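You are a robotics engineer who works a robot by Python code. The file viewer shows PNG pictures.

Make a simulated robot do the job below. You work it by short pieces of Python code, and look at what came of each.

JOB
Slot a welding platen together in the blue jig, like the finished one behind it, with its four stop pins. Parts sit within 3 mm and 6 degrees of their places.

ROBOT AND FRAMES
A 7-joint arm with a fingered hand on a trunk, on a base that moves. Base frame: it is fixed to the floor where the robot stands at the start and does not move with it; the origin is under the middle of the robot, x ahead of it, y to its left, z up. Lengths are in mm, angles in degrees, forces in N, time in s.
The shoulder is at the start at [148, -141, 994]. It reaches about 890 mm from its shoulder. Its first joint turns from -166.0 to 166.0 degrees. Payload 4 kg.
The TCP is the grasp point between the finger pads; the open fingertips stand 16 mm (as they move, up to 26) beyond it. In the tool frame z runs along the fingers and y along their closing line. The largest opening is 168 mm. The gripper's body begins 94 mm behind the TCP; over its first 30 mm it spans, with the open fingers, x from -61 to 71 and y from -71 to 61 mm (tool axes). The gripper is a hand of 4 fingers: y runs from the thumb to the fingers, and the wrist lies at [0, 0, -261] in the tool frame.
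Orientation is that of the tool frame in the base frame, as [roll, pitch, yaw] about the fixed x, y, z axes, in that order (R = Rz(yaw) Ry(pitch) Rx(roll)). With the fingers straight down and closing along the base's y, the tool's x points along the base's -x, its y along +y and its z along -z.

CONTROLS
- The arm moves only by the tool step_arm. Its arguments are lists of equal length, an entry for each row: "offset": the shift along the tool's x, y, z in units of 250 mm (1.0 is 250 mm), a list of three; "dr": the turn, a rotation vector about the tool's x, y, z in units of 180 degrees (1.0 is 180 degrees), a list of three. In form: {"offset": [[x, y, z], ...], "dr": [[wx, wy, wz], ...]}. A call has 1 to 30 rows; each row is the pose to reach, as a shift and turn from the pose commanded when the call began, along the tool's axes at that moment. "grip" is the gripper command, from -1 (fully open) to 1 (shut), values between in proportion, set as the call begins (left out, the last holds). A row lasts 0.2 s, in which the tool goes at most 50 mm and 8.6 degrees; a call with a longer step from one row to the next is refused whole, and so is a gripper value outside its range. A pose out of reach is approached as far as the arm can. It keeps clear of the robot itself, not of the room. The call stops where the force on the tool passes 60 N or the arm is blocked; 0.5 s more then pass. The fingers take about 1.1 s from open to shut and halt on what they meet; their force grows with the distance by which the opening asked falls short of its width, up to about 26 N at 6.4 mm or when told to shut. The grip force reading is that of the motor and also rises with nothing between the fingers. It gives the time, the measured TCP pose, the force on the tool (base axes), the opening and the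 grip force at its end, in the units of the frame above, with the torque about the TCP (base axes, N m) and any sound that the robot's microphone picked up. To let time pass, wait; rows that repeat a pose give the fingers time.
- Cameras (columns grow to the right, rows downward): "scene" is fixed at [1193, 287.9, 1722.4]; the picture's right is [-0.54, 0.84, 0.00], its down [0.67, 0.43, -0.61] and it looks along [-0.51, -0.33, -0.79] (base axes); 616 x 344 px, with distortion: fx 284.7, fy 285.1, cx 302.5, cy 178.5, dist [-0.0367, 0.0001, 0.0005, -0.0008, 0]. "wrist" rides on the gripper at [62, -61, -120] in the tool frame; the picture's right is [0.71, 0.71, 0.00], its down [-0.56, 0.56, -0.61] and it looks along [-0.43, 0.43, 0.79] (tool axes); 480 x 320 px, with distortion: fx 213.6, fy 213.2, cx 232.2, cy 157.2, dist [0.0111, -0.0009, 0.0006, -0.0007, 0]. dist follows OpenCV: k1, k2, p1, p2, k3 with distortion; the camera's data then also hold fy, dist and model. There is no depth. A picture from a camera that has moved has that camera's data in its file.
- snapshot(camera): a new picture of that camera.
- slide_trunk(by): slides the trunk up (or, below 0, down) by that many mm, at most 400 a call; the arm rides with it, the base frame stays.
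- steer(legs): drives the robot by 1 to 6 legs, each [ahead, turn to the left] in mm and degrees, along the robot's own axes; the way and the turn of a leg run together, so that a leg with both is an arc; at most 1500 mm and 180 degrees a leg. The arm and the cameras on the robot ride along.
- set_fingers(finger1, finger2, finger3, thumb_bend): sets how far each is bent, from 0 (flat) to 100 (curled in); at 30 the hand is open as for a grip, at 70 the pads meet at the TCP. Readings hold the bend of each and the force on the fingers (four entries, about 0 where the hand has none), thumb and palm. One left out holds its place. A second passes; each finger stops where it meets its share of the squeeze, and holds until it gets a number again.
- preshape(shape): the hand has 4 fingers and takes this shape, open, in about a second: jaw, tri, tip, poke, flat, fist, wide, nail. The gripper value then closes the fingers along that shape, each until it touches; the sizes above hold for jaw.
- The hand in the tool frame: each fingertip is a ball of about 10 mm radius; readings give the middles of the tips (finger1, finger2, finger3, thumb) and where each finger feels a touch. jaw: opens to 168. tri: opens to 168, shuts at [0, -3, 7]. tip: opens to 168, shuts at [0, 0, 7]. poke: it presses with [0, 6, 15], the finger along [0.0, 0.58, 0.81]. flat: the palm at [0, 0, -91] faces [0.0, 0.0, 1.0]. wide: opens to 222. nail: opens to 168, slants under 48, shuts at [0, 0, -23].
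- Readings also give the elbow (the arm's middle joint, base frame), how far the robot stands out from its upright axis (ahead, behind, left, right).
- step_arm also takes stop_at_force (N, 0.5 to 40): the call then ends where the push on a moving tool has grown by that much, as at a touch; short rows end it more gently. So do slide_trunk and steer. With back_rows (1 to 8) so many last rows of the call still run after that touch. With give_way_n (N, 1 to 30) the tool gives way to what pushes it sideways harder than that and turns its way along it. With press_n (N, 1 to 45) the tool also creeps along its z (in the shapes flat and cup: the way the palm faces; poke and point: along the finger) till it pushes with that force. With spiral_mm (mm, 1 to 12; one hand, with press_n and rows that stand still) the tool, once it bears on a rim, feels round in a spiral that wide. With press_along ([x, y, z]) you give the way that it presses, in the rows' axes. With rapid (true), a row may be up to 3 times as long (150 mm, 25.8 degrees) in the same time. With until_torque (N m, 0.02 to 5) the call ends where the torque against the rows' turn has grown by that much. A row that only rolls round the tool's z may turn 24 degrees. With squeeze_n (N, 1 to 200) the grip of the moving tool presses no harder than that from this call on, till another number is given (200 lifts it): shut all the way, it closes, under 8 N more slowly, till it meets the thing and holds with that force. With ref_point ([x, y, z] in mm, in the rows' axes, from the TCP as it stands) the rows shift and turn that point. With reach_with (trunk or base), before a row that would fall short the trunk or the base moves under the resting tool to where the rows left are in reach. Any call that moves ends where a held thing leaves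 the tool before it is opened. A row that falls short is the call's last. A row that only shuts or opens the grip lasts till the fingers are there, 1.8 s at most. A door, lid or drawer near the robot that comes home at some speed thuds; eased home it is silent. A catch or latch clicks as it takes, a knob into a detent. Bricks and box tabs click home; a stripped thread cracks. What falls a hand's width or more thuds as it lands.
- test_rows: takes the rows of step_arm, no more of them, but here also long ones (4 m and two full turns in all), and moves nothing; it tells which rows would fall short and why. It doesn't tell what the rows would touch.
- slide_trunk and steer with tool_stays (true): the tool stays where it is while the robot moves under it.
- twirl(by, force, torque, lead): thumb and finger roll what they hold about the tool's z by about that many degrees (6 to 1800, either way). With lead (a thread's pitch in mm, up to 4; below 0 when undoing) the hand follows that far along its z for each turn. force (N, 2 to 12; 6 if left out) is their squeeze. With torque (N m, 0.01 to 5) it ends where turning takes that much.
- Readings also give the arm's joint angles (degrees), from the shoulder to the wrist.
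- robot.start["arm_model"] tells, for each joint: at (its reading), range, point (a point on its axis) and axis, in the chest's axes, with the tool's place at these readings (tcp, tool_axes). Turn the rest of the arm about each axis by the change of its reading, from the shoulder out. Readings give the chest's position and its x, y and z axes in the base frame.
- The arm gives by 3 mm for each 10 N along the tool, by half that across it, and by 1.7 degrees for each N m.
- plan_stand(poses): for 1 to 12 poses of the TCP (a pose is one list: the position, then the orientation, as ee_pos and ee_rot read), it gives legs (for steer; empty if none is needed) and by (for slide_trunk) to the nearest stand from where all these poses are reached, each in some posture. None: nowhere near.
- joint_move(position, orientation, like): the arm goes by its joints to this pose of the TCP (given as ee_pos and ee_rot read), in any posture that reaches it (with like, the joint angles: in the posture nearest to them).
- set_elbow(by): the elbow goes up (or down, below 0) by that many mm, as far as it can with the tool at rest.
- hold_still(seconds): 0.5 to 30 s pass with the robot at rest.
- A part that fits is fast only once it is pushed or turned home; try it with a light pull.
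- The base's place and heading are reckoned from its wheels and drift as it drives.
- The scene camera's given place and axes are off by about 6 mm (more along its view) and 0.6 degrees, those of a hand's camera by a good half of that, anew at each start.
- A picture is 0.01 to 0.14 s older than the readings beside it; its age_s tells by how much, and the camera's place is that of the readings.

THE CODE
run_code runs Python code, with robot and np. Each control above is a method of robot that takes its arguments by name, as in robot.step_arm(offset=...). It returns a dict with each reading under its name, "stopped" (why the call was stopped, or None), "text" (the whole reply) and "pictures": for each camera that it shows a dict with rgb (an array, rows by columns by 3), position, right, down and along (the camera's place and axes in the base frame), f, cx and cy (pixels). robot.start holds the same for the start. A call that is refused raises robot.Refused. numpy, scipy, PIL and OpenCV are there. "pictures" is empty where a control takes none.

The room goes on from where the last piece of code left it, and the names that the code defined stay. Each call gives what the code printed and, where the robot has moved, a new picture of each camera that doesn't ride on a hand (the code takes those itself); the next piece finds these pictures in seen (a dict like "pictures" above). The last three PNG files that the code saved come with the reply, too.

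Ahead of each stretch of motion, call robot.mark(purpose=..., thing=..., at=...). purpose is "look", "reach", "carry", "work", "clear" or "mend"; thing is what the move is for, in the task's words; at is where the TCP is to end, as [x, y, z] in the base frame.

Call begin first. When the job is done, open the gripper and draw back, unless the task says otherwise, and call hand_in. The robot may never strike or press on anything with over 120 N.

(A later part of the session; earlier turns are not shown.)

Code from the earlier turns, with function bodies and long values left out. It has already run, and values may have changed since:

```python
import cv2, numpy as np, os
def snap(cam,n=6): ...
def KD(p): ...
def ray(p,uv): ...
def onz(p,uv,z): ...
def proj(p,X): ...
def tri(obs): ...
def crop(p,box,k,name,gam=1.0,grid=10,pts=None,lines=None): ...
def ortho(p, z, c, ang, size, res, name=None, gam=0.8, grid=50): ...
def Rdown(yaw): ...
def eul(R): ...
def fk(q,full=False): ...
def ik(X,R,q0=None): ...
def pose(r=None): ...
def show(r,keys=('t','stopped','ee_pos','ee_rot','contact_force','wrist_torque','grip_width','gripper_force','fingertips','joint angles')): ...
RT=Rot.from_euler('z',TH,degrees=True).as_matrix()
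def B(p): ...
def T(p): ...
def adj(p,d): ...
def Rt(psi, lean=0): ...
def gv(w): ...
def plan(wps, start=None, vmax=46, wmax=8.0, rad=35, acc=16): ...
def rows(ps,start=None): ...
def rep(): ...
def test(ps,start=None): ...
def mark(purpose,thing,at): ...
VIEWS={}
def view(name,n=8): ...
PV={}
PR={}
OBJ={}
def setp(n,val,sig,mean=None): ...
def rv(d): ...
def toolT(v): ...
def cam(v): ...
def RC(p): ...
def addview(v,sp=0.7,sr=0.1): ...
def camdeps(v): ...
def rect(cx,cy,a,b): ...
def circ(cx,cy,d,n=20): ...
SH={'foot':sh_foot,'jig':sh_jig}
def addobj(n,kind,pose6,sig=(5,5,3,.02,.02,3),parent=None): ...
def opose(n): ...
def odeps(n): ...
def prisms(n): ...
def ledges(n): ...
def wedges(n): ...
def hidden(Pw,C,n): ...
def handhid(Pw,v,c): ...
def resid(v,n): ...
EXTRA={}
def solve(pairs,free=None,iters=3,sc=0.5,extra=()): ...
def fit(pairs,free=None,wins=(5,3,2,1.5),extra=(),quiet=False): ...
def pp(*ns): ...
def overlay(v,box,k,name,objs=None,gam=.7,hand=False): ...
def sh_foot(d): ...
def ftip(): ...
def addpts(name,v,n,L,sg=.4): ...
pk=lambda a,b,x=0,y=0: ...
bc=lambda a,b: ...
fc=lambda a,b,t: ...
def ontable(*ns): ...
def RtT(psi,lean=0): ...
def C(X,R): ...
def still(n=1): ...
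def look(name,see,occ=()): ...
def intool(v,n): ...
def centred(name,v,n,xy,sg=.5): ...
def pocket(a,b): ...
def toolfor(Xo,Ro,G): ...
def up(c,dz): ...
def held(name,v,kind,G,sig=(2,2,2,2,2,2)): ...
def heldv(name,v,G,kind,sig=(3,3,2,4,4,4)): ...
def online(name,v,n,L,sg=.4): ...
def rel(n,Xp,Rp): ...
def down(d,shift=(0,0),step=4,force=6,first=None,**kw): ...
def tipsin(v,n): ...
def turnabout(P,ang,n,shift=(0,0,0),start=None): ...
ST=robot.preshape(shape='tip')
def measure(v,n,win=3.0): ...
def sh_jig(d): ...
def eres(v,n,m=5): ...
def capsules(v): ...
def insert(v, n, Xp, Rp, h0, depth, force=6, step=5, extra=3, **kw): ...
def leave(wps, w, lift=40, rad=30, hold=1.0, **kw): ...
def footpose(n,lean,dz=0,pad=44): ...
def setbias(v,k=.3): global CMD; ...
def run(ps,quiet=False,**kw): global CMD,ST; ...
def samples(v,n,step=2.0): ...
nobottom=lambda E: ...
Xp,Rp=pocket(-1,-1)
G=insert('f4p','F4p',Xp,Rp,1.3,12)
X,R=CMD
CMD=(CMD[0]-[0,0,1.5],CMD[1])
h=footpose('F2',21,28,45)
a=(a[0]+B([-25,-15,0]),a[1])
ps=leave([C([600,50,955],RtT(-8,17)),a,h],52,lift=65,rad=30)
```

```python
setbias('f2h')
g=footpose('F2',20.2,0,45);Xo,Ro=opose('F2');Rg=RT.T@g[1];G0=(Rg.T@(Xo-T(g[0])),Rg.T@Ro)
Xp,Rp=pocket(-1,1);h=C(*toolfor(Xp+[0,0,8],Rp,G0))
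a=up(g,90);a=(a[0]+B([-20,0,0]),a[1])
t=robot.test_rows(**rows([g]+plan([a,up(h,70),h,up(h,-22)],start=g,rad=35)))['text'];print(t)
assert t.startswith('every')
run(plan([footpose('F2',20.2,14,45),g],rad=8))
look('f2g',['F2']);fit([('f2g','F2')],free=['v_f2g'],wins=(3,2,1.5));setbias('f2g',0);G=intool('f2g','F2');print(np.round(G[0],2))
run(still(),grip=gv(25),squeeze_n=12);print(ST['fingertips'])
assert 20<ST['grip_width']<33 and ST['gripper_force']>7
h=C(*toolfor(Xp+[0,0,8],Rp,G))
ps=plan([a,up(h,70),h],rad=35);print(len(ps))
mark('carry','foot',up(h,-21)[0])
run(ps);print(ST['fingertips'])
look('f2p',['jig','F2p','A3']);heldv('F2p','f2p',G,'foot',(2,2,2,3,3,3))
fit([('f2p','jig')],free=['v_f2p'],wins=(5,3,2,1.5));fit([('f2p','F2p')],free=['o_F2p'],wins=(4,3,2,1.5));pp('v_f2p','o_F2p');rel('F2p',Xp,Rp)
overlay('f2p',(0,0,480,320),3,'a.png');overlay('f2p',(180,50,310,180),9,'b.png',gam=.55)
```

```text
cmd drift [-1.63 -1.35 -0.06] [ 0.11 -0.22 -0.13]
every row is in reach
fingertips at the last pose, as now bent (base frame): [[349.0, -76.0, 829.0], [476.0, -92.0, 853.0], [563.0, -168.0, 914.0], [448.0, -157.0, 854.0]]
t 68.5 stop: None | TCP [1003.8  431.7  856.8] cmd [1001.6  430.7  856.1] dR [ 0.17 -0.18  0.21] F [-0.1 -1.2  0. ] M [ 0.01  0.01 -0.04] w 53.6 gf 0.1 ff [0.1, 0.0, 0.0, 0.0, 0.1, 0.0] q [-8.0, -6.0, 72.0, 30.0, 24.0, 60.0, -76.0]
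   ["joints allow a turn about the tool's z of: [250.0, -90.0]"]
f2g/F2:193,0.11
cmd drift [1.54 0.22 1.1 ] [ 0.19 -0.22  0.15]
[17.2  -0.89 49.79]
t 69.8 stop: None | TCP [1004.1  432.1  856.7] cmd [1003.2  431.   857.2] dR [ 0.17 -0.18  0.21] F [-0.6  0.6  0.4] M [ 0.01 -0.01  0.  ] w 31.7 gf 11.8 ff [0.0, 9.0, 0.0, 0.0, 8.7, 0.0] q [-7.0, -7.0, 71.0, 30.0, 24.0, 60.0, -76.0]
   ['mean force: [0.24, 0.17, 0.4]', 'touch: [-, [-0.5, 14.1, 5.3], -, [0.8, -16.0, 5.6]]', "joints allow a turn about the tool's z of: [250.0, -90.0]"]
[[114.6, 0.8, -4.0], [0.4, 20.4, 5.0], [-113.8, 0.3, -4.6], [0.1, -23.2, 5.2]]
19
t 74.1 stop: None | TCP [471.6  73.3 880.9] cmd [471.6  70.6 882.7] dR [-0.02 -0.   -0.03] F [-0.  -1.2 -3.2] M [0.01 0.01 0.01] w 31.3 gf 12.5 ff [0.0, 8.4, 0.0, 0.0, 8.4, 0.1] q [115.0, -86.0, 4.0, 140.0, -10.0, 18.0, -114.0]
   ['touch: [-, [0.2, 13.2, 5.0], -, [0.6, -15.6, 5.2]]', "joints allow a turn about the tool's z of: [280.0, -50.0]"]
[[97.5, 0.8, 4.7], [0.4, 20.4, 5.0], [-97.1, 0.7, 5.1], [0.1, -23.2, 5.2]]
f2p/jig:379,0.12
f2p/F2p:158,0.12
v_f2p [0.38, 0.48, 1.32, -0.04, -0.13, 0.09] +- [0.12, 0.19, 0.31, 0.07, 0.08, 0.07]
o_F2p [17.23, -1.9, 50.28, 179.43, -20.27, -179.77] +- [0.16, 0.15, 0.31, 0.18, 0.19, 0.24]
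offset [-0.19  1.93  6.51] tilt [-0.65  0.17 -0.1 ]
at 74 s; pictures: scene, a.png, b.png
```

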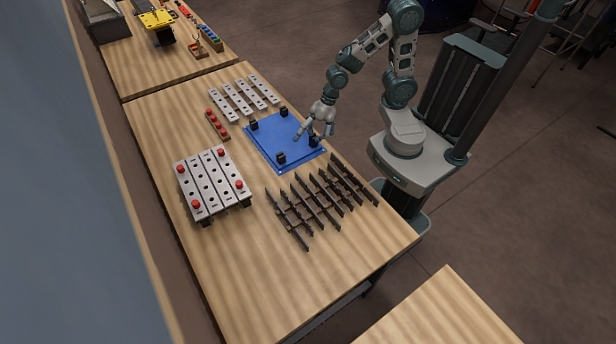

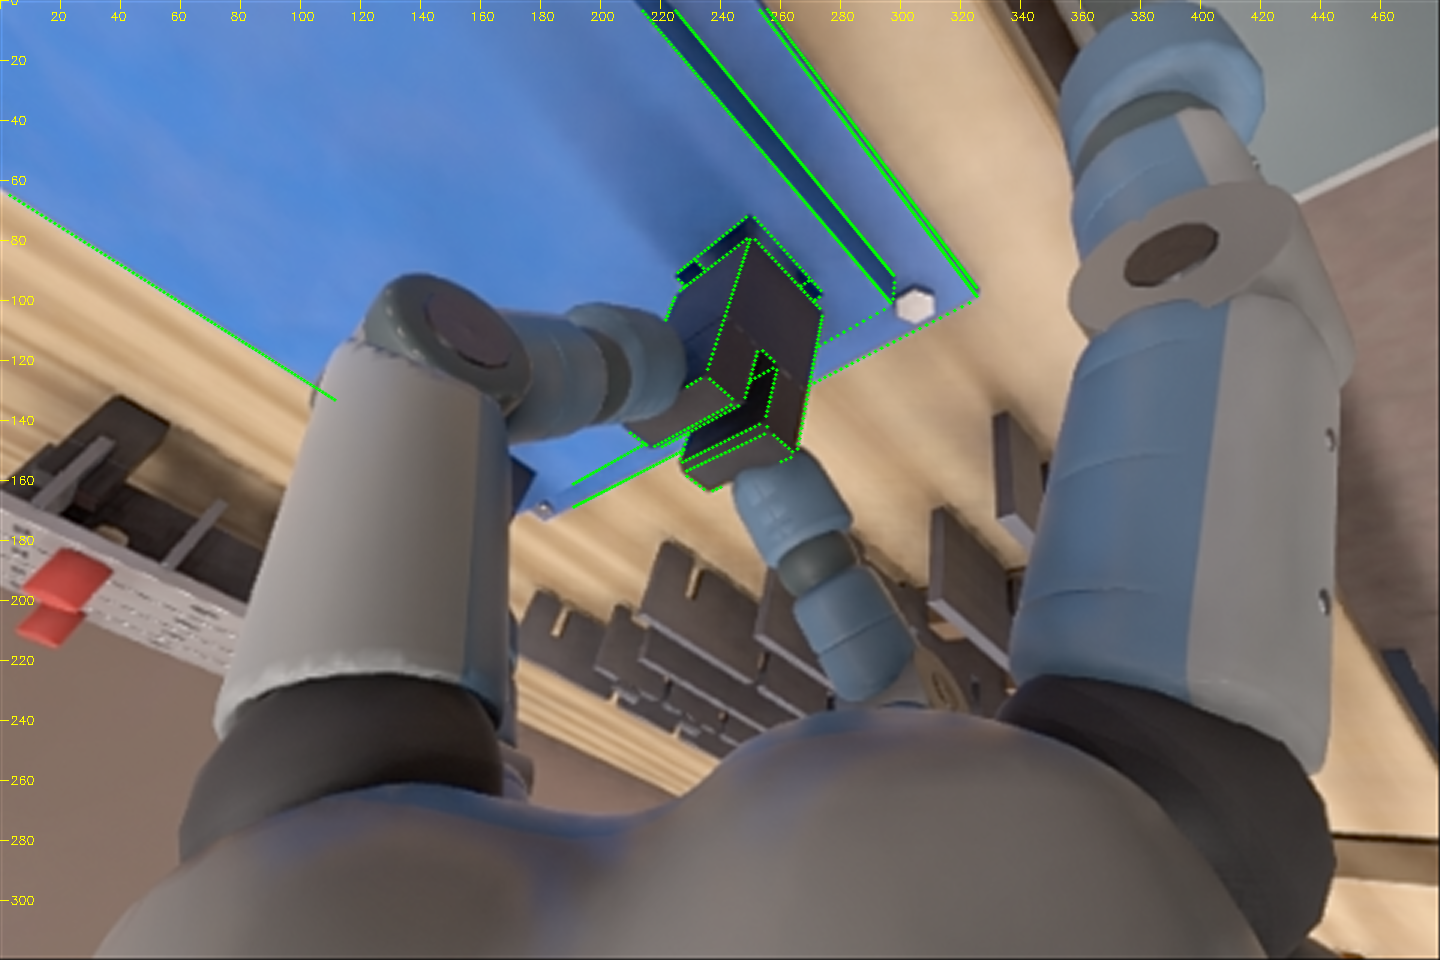

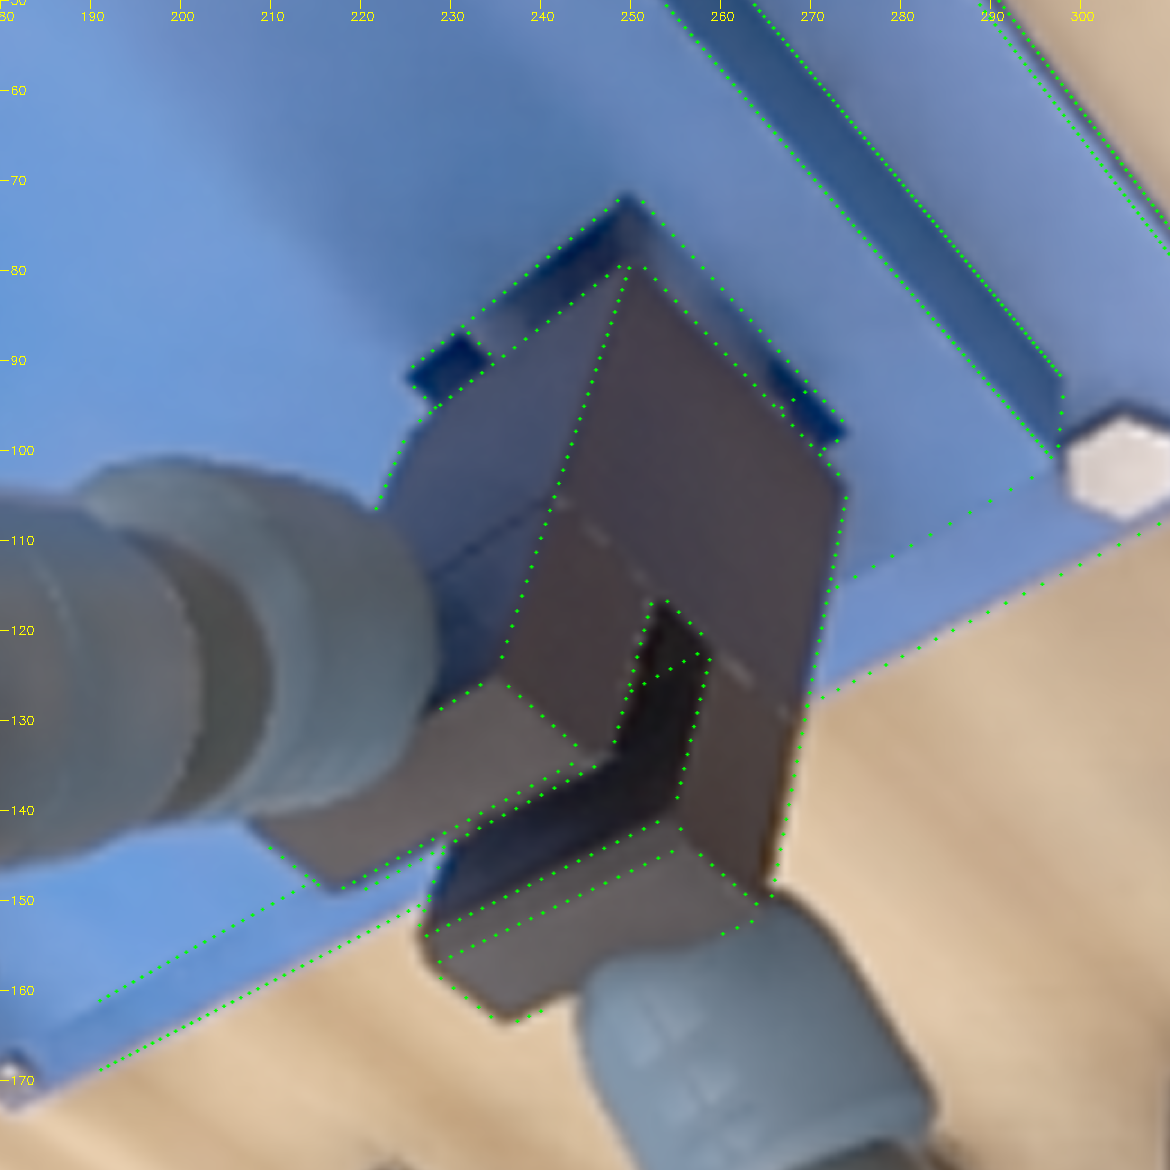

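```python
G=insert('f2p','F2p',Xp+[.25,.15,0],Rp,3,13)
look('f2s',['jig','F2s']);heldv('F2s','f2s',G,'foot',(2,2,2,3,3,3));OBJ['F2s']['skip']=nobottom
fit([('f2s','jig')],free=['v_f2s'],wins=(4,3,2,1.5));fit([('f2s','F2s')],free=['o_F2s'],wins=(3,2,1.5));pp('v_f2s','o_F2s');rel('F2s',Xp,Rp)
overlay('f2s',(180,60,310,190),9,'a.png',gam=.55)
```

```text
cmd drift [-0.23  3.2  -1.03] [-0.09 -0.1   0.03]
t 76.0 stop: stopped in row 6: the force on the tool changed by as much as was asked; the commanded pose now lies on the row's line, as far along as the tool got | TCP [471.   70.6 862.1] cmd [471.   70.6 862.1] dR [ 0.11 -0.01  0.04] F [-0.6  1.5 -1.2] M [ 0.02 -0.02  0.  ] w 31.9 gf 11.5 ff [0.0, 10.6, 0.1, 0.1, 9.2, 0.0] q [119.0, -89.0, 9.0, 137.0, -11.0, 16.0, -115.0]
   ['touch: [-, [0.4, 13.7, 4.8], -, [-0.1, -16.1, 4.9]]', "joints allow a turn about the tool's z of: [290.0, -50.0]", "stopped in row 6: the force on the tool changed by as much as was asked; the commanded pose now lies on the row's line, as far along as the tool got"]
seat expected at TCP z 862.2
f2s/jig:399,0.15
f2s/F2s:115,0.10
v_f2s [1.78, -0.02, 1.53, -0.06, -0.23, 0.08] +- [0.11, 0.18, 0.27, 0.07, 0.07, 0.07]
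o_F2s [17.34, -1.28, 49.93, 180.15, -20.22, -179.73] +- [0.38, 0.46, 0.53, 0.36, 0.29, 0.28]
offset [  1.31   0.28 -11.8 ] tilt [ 0.85 -0.29  0.01]
at 76 s; pictures: scene, a.png
```

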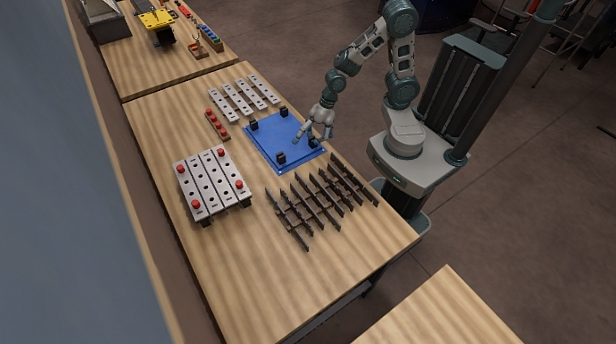

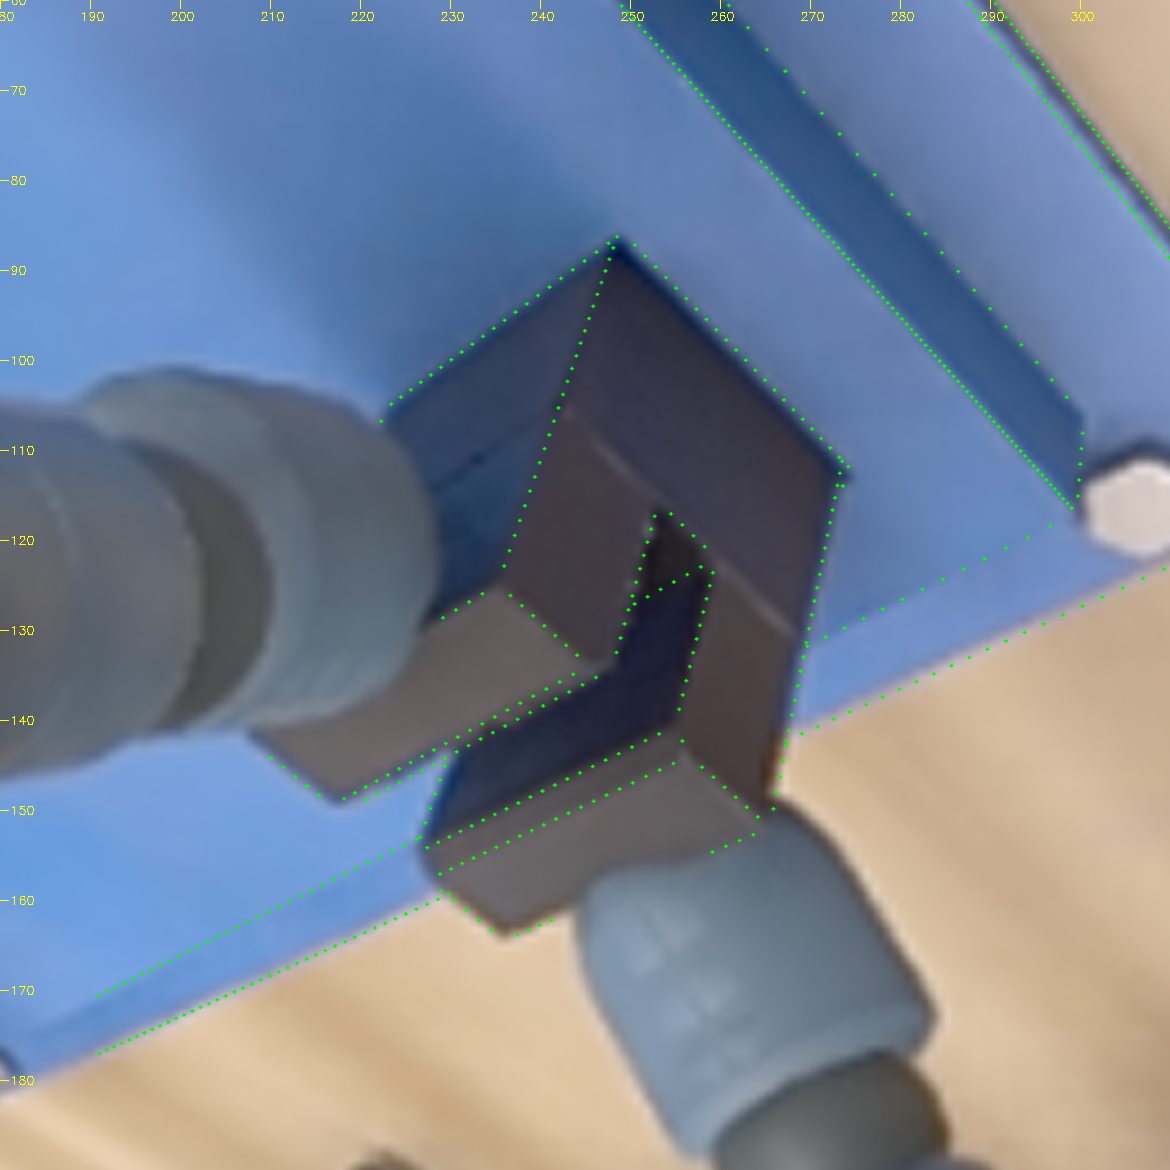

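```python
addobj('A2','foot',[-80.5,120,-13,0,0,0],(1,1,2,.05,.05,2),parent='jig')
def slotpts(x,w,z0,z1,c):   # mouth at z0, end at z1; left to right
    s=np.sign(z1-z0);return [[x-w/2-c,z0],[x-w/2,z0+s*c],[x-w/2,z1],[x+w/2,z1],[x+w/2,z0+s*c],[x+w/2+c,z0]]
# one set of sizes for all ribs
RN=['t','H','Ll','Ls','pl','ps','pe','sw','sd','c','tw','th','tc','nw','nd']
setp('d_rib',[6,40,286,212,60,54,120,7,20,2,18,7,2,32,5],[1,4,6,6,2,2,1,1,3,.7,3,2,1,3,4])
def ribshape(kind):
    def f(d):
        t,H,Ll,Ls,pl,ps,pe,sw,sd,c,tw,th,tc,nw,nd=d;bot=[];top=[];L=Ls
        if kind=='long':
            L=Ll
            for x in(-pe,pe):bot+=slotpts(x,sw,0,sd,c)
            for x in(-pl,0,pl):top+=slotpts(x,sw,H,H-sd,c)
        elif kind=='cross':
            for x in(-ps,0,ps):bot+=slotpts(x,sw,0,sd,c)
        else:
            for x in(-1.5*ps,1.5*ps):bot+=slotpts(x,nw,0,nd,c*.7)
            for i in range(4):
                x=(i-1.5)*ps;top+=[[x-tw/2,H],[x-tw/2,H+th-tc*1.3],[x-tw/2+tc,H+th],[x+tw/2-tc,H+th],[x+tw/2,H+th-tc*1.3],[x+tw/2,H]]
                if i<3:top+=slotpts(x+ps/2,sw,H,H-sd,c)
        return [([np.array([[-L/2,0]]+bot+[[L/2,0],[L/2,H]]+top[::-1]+[[-L/2,H]])],(0,2,1),-t/2,t/2)]
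    return f
for k in('long','cross','end'):SH[k]=ribshape(k)
DK={'long':'rib','cross':'rib','end':'rib'}
src=open('lib.py').read()
def prisms(n): k=OBJ[n]['kind'];return SH[k](PV['d_'+DK.get(k,k)])
i=src.index('def solve');j=src.index('def fit')
exec(src[i:j].replace("['d_'+OBJ[n]['kind']]","['d_'+DK.get(OBJ[n]['kind'],OBJ[n]['kind'])]"))
c1=cam('w1');c0=cam('s0')
E={1:[(331.3,151.9),(298.8,53.8)],2:[(328,162.3),(289.8,88.3)],4:[(309.5,172),(253.1,119.2)],5:[(294.7,171.1),(224.4,121.2)],'2b':[(362.6,198.7),(344.6,154.3)],'4b':[(343.9,211.5),(310,174.6)],'5b':[(340.2,225.7),(302.9,190.7)]}
for k,(a,b) in E.items():print(k,np.round(tri([(c0,a),(c1,b)])[0],1))
print(np.round(tri([(cam('f1h'),(409.8,71.2)),(cam('f1g'),(461,80))])[0],1),np.round(tri([(cam('f1h'),(379.2,58.7)),(cam('f1g'),(415.5,60.5))])[0],1))
KIND=['long','cross','end','cross','long','cross','end','long']
for i,k in enumerate(KIND):addobj('R%d'%(i+1),k,[447+44.8*i,309.5,810,0,0,90.1],(3,3,3,1.5,.2,.6))
RS=['R%d'%(i+1) for i in range(8)]
for v in('w1','f1h','f1g','f2p','f3p','s0'):VIEWS[v]['occ']=list(set(VIEWS[v].get('occ',[]))|set(RS))
overlay('w1',(175,40,375,225),7,'a.png',objs=RS);overlay('f1h',(370,0,480,135),9,'b.png',objs=RS);overlay('f2p',(165,130,350,255),7,'c.png',objs=RS)
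```

```text
1 [445.5 165.5 848.7]
2 [490.8 203.4 849.2]
4 [581.3 203.4 850. ]
5 [626.7 166.2 848.5]
2b [490.6 415.7 852.7]
4b [580.9 418.3 849.9]
5b [626.1 455.3 849.6]
[715.9 209.6 841.1] [713.2 203.1 806.6]
at 76 s; pictures: a.png, b.png, c.png
```

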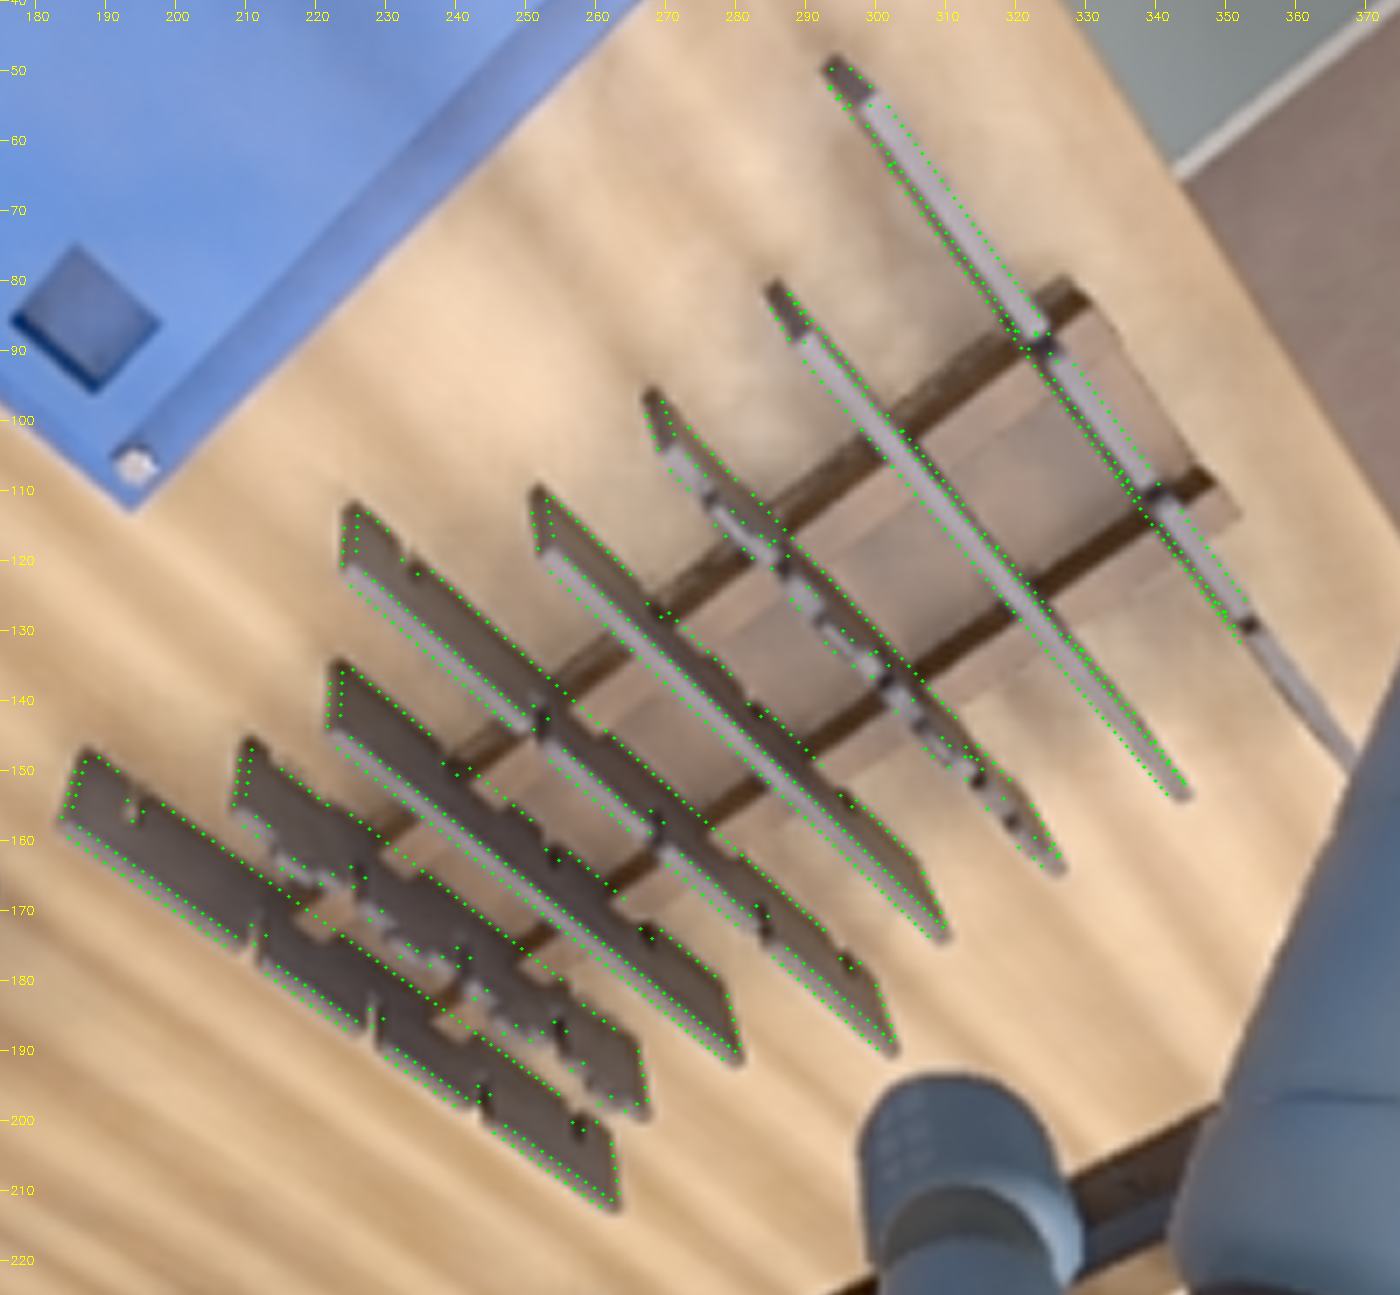

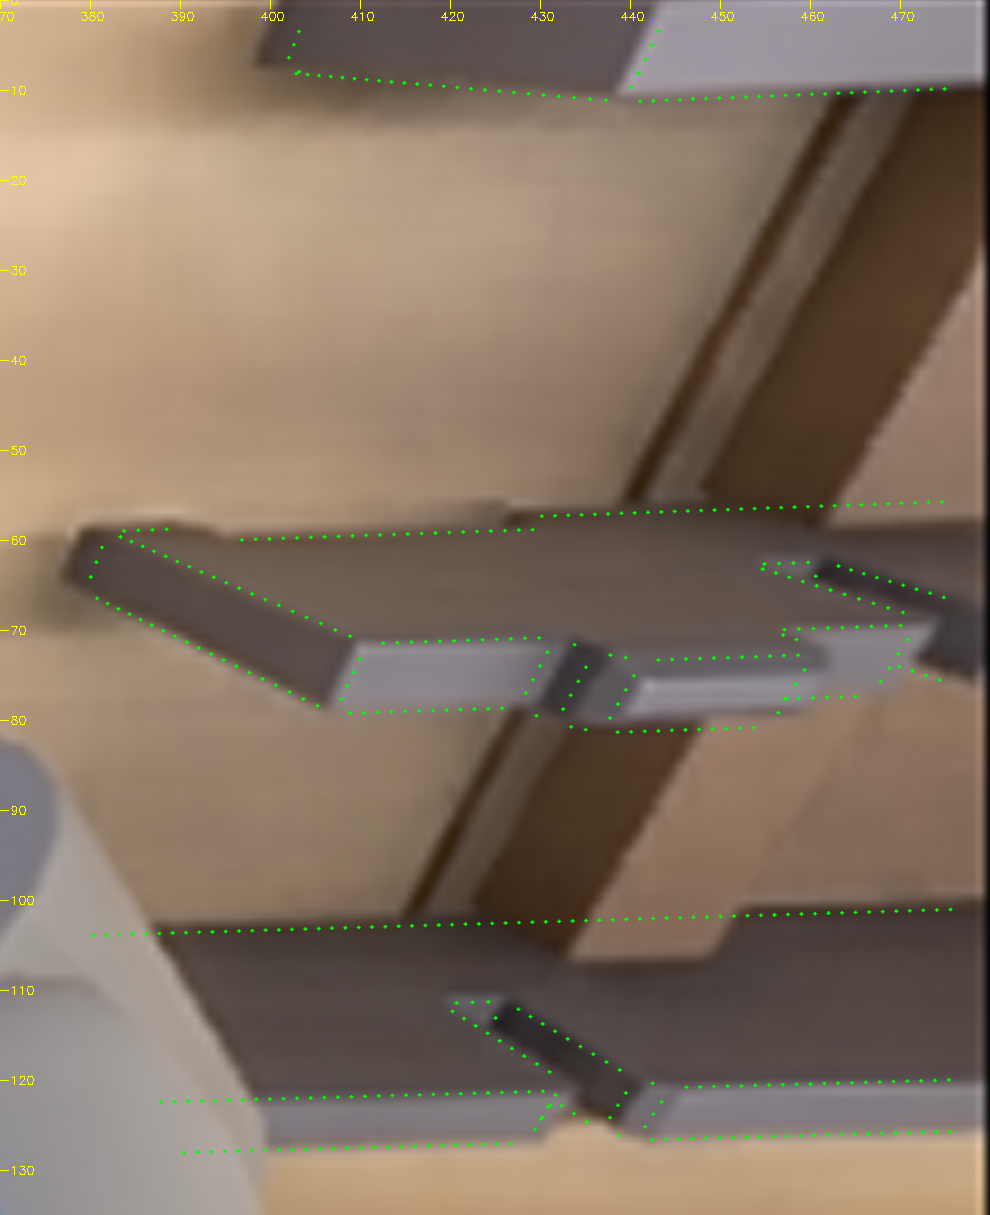

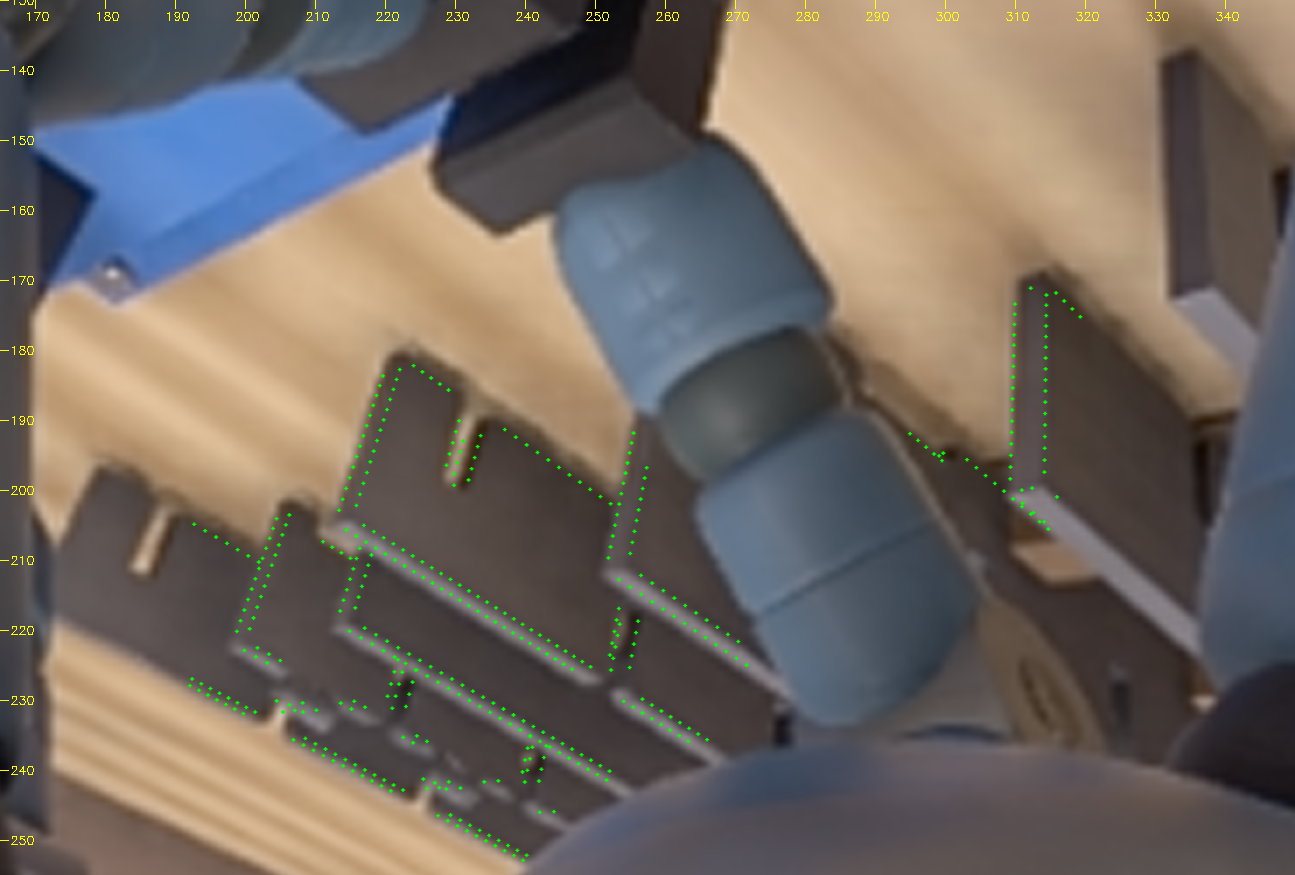

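```python
def ribshape(kind):
    def f(d):
        t,H,Ll,Ls,pl,ps,pe,sw,sd,c,tw,th,tc,nw,nd=d;bot=[];top=[];L=Ls;ex=[]
        if kind=='long':
            L=Ll
            for x in(-pe,pe):bot+=slotpts(x,sw,0,sd,c)
            for x in(-pl,0,pl):top+=slotpts(x,sw,H,H-sd,c)
        elif kind=='cross':
            for x in(-ps,0,ps):bot+=slotpts(x,sw,0,sd,c)
        else:
            for x in(-1.5*ps,1.5*ps):bot+=slotpts(x,nw,0,nd,c*.7)
            for i in range(4):
                x=(i-1.5)*ps;top+=[[x-tw/2,H],[x-tw/2,H+th*.5],[x+tw/2,H+th*.5],[x+tw/2,H]]
                ex.append(([rect(x,0,tw-2*tc,t-2*tc)],(0,1,2),H+th-.01,H+th))
                if i<3:top+=slotpts(x+ps/2,sw,H,H-sd,c)
        return [([np.array([[-L/2,0]]+bot+[[L/2,0],[L/2,H]]+top[::-1]+[[-L/2,H]])],(0,2,1),-t/2,t/2)]+ex
    return f
for k in('long','cross','end'):SH[k]=ribshape(k)
PV['d_rib'][12]=1.5;PR['d_rib'][0][12]=1.5
SH['comb']=lambda d:[([rect(0,s*d[0],350,d[1])],(0,1,2),0,d[2]) for s in(-1,1)]
setp('d_comb',[43,19,19],[1,1,1]);addobj('comb','comb',[604,309.5,805,0,0,0])
RV=['w1','f1h','f1g','f2p','f2s','f3p','f3s','s0']
for v in RV:VIEWS[v]['occ']=list(set(VIEWS[v].get('occ',[]))|set(RS)|{'comb'})
for n in RS:PV['o_'+n][2]=808.5;PR['o_'+n][0][2]=808.5
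PV['d_rib'][1]=41;PV['d_rib'][2]=290;PV['d_rib'][3]=214
EXTRA['rz']=(['o_'+n for n in RS],lambda:np.diff([PV['o_'+n][2] for n in RS])/.1)
RP=[(v,n) for v in RV[:-1] for n in RS]
fit(RP,free=['o_'+n for n in RS]+['d_rib'],wins=(3,2,2,1.5),extra=['rz'],quiet=True)
print(dict(zip(RN,np.round(PV['d_rib'],1))));pp(*['o_'+n for n in RS])
overlay('w1',(175,40,375,225),7,'a.png',objs=RS);overlay('f1h',(370,0,480,135),9,'b.png',objs=RS);overlay('f3p',(200,130,480,280),5,'c.png',objs=RS)
```

```text
{'t': np.float64(5.7), 'H': np.float64(43.1), 'Ll': np.float64(289.4), 'Ls': np.float64(214.6), 'pl': np.float64(60.5), 'ps': np.float64(53.3), 'pe': np.float64(119.9), 'sw': np.float64(6.8), 'sd': np.float64(21.8), 'c': np.float64(1.6), 'tw': np.float64(19.3), 'th': np.float64(5.8), 'tc': np.float64(2.0), 'nw': np.float64(32.1), 'nd': np.float64(6.2)}
o_R1 [446.62, 310.82, 808.61, -0.39, 0.01, 90.03] +- [0.8, 2.32, 0.2, 1.04, 0.2, 0.17]
o_R2 [490.86, 309.46, 808.61, 0.41, -0.09, 90.11] +- [0.13, 0.32, 0.17, 0.24, 0.11, 0.07]
o_R3 [535.74, 306.11, 808.6, 0.02, -0.08, 89.99] +- [0.12, 0.41, 0.16, 0.2, 0.11, 0.05]
o_R4 [581.14, 309.66, 808.58, -0.37, 0.02, 90.11] +- [0.22, 0.43, 0.17, 0.37, 0.15, 0.11]
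o_R5 [625.94, 309.99, 808.55, 0.06, -0.04, 89.98] +- [0.22, 0.54, 0.17, 0.23, 0.11, 0.09]
o_R6 [670.7, 308.75, 808.54, -0.11, -0.07, 90.08] +- [0.21, 0.42, 0.18, 0.23, 0.15, 0.12]
o_R7 [715.42, 308.75, 808.53, 0.1, -0.11, 89.88] +- [0.15, 0.33, 0.19, 0.12, 0.11, 0.09]
o_R8 [759.87, 309.09, 808.55, 0.17, 0.24, 89.74] +- [0.16, 0.44, 0.2, 0.19, 0.11, 0.12]
at 76 s; pictures: a.png, b.png, c.png
```

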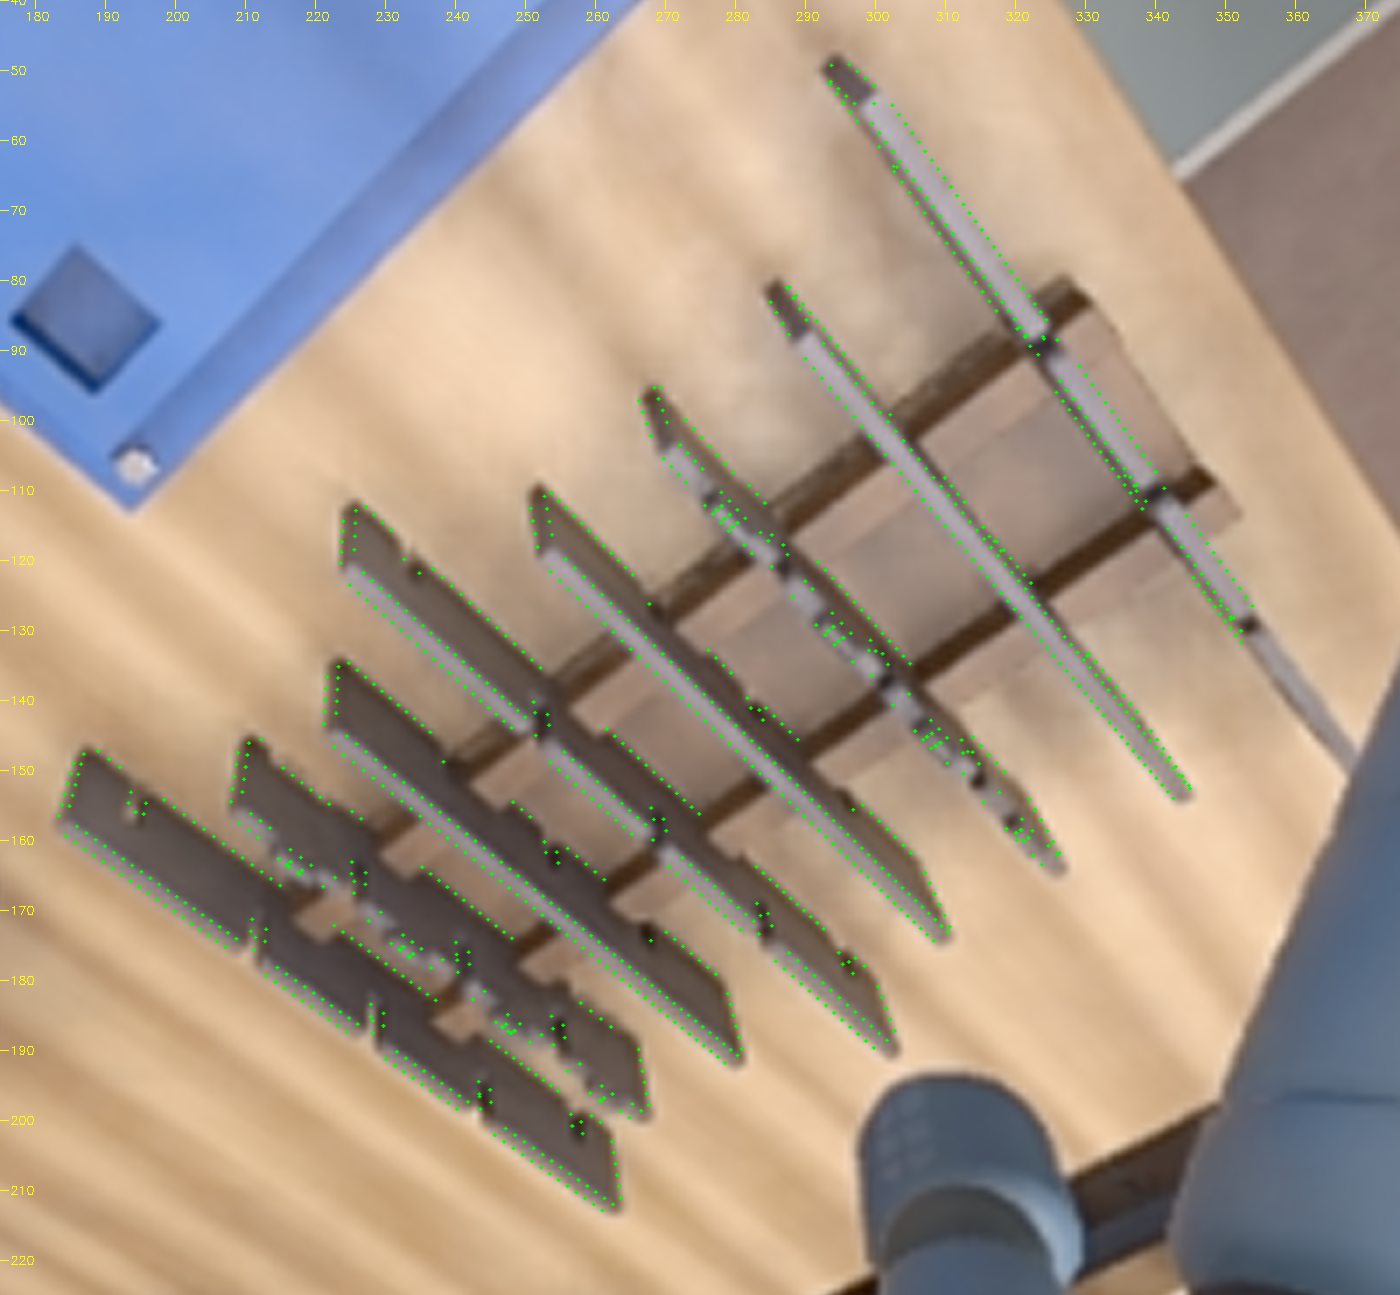

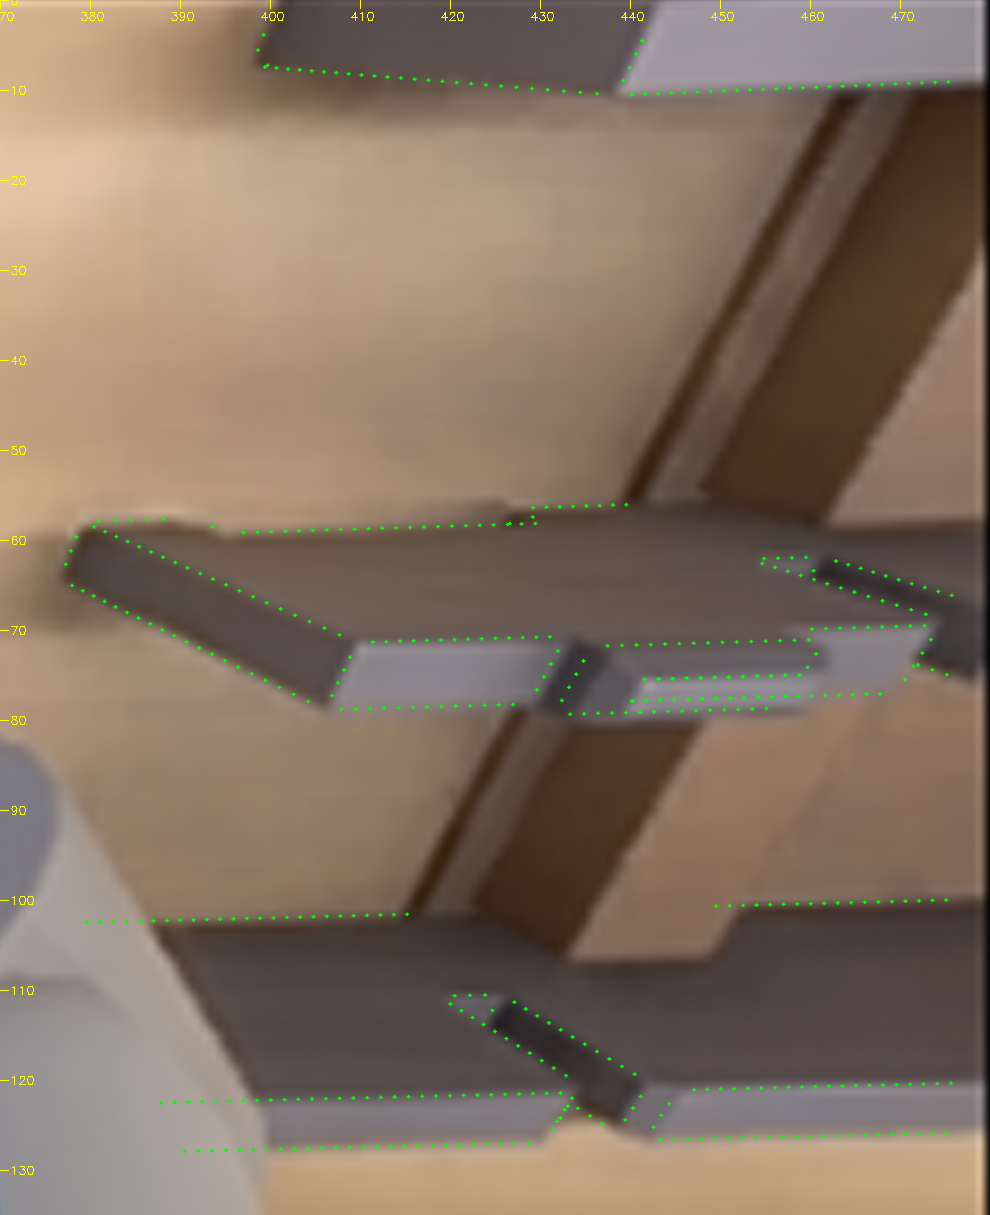

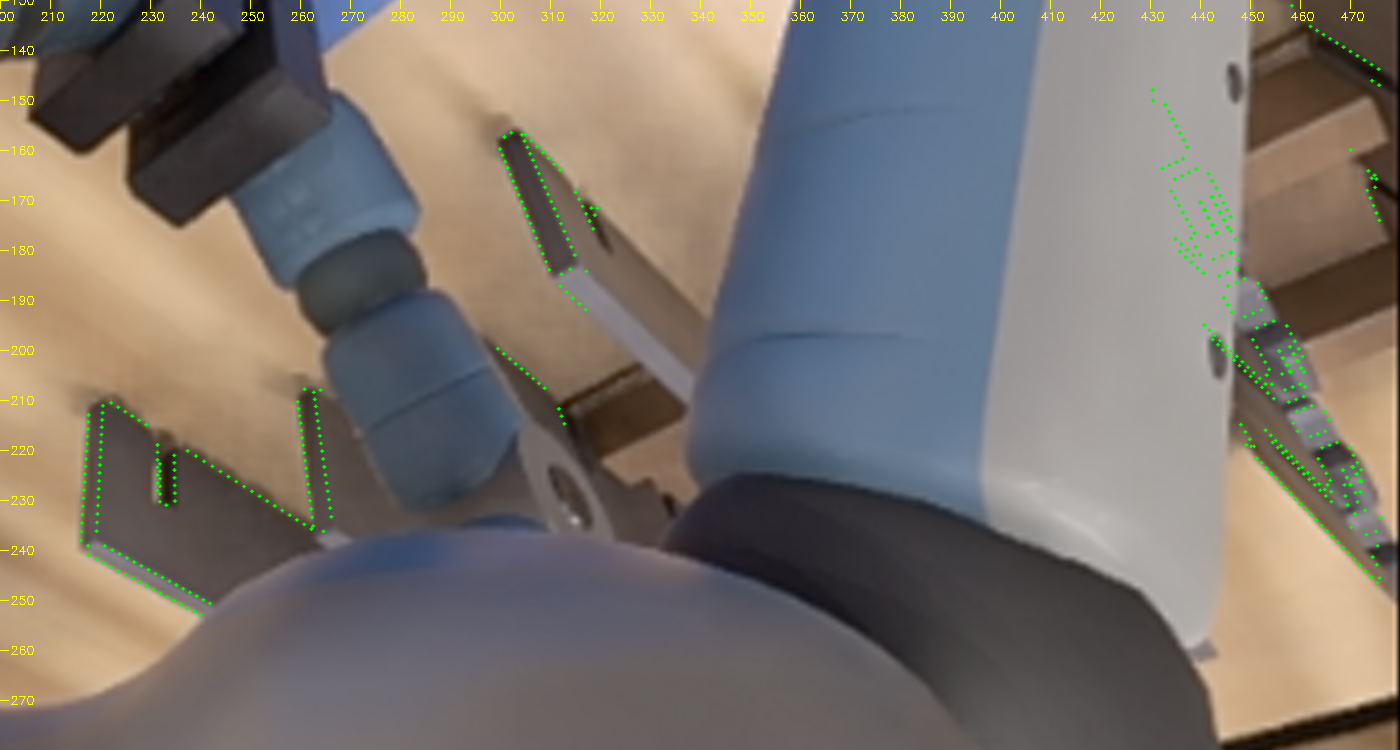

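```python
PV['o_R3'][1]=309
def ribtop(n): X,R=opose(n);return X+R@[0,0,PV['d_rib'][1]]
def ribpose(n,dz=0,pad=12,along=0):
    X,R=opose(n);P=X+R@[along,0,PV['d_rib'][1]-pad+7];return C(P+[0,0,dz],RtT(PV['o_'+n][5]-135))
setbias('f2s')
h=ribpose('R3',36)
ps=plan([up(CMD,62),(up(h,45)[0]+B([-10,-50,0]),h[1]),h],rad=30);print(len(ps));test(ps+[ribpose('R3')])
for n in('R1','R2','R8'):print(n,robot.test_rows(**rows([ps[5],ps[-1],ribpose(n,80),ribpose(n)]))['text'][:200])
```

```text
cmd drift [1.7  0.25 0.98] [ 0.05 -0.32  0.07]
11
test: every row is in reach
fingertips at the last pose, as now bent (base frame): [[578.0, 158.0, 842.0], [632.0, 75.0, 841.0], [648.0, -23.0, 841.0], [591.0, 59.0, 841.0]]
R1 every row is in reach
fingertips at the last pose, as now bent (base frame): [[497.0, 196.0, 842.0], [551.0, 113.0, 841.0], [567.0, 15.0, 841.0], [510.0, 97.0, 842.0]]
R2 every row is in reach
fingertips at the last pose, as now bent (base frame): [[537.0, 176.0, 842.0], [592.0, 93.0, 841.0], [607.0, -4.0, 841.0], [551.0, 77.0, 842.0]]
R8 every row is in reach
fingertips at the last pose, as now bent (base frame): [[784.0, 68.0, 842.0], [838.0, -15.0, 841.0], [853.0, -113.0, 841.0], [797.0, -31.0, 841.0]]
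at 76 s; pictures: scene
```

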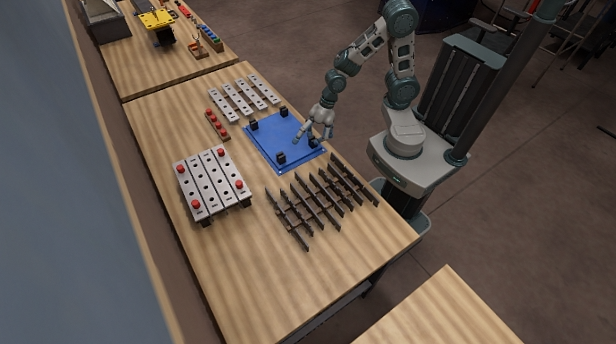

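```python
mark('clear','foot',up(CMD,40)[0])
ST=robot.preshape(shape='jaw');rep()
mark('reach','end rib',ribpose('R3')[0])
run(ps,grip=gv(36));print(ST['fingertips'])
look('r3h',RS,occ=['comb'])
overlay('r3h',(0,0,480,320),3,'a.png')
```

```text
t 76.9 stop: None | TCP [471.   68.8 862.3] cmd [472.7  70.8 863.1] dR [ 0.   -0.01 -0.01] F [-0.7 -0.5 -0.7] M [ 0.01  0.05 -0.04] w 166.9 gf 0.1 ff [0.0, 0.0, 0.0, 0.1, 0.1, 0.0] q [120.0, -89.0, 9.0, 137.0, -11.0, 16.0, -116.0]
t 79.7 stop: None | TCP [534.5 307.  883.5] cmd [535.8 308.9 882.7] dR [ 0.11 -0.01 -0.05] F [-0.5 -0.2  1. ] M [0.02 0.03 0.02] w 36.1 gf 0.0 ff [0.0, 0.0, 0.0, 0.0, 0.0, 0.1] q [89.0, -113.0, 16.0, 118.0, -0.0, 47.0, -20.0]
   ["joints allow a turn about the tool's z of: [200.0, -150.0]"]
[[27.1, 0.3, 6.9], [0.1, 28.5, 7.0], [-26.5, -0.3, 7.2], [1.1, -28.1, 7.2]]
at 80 s; pictures: scene, a.png
```

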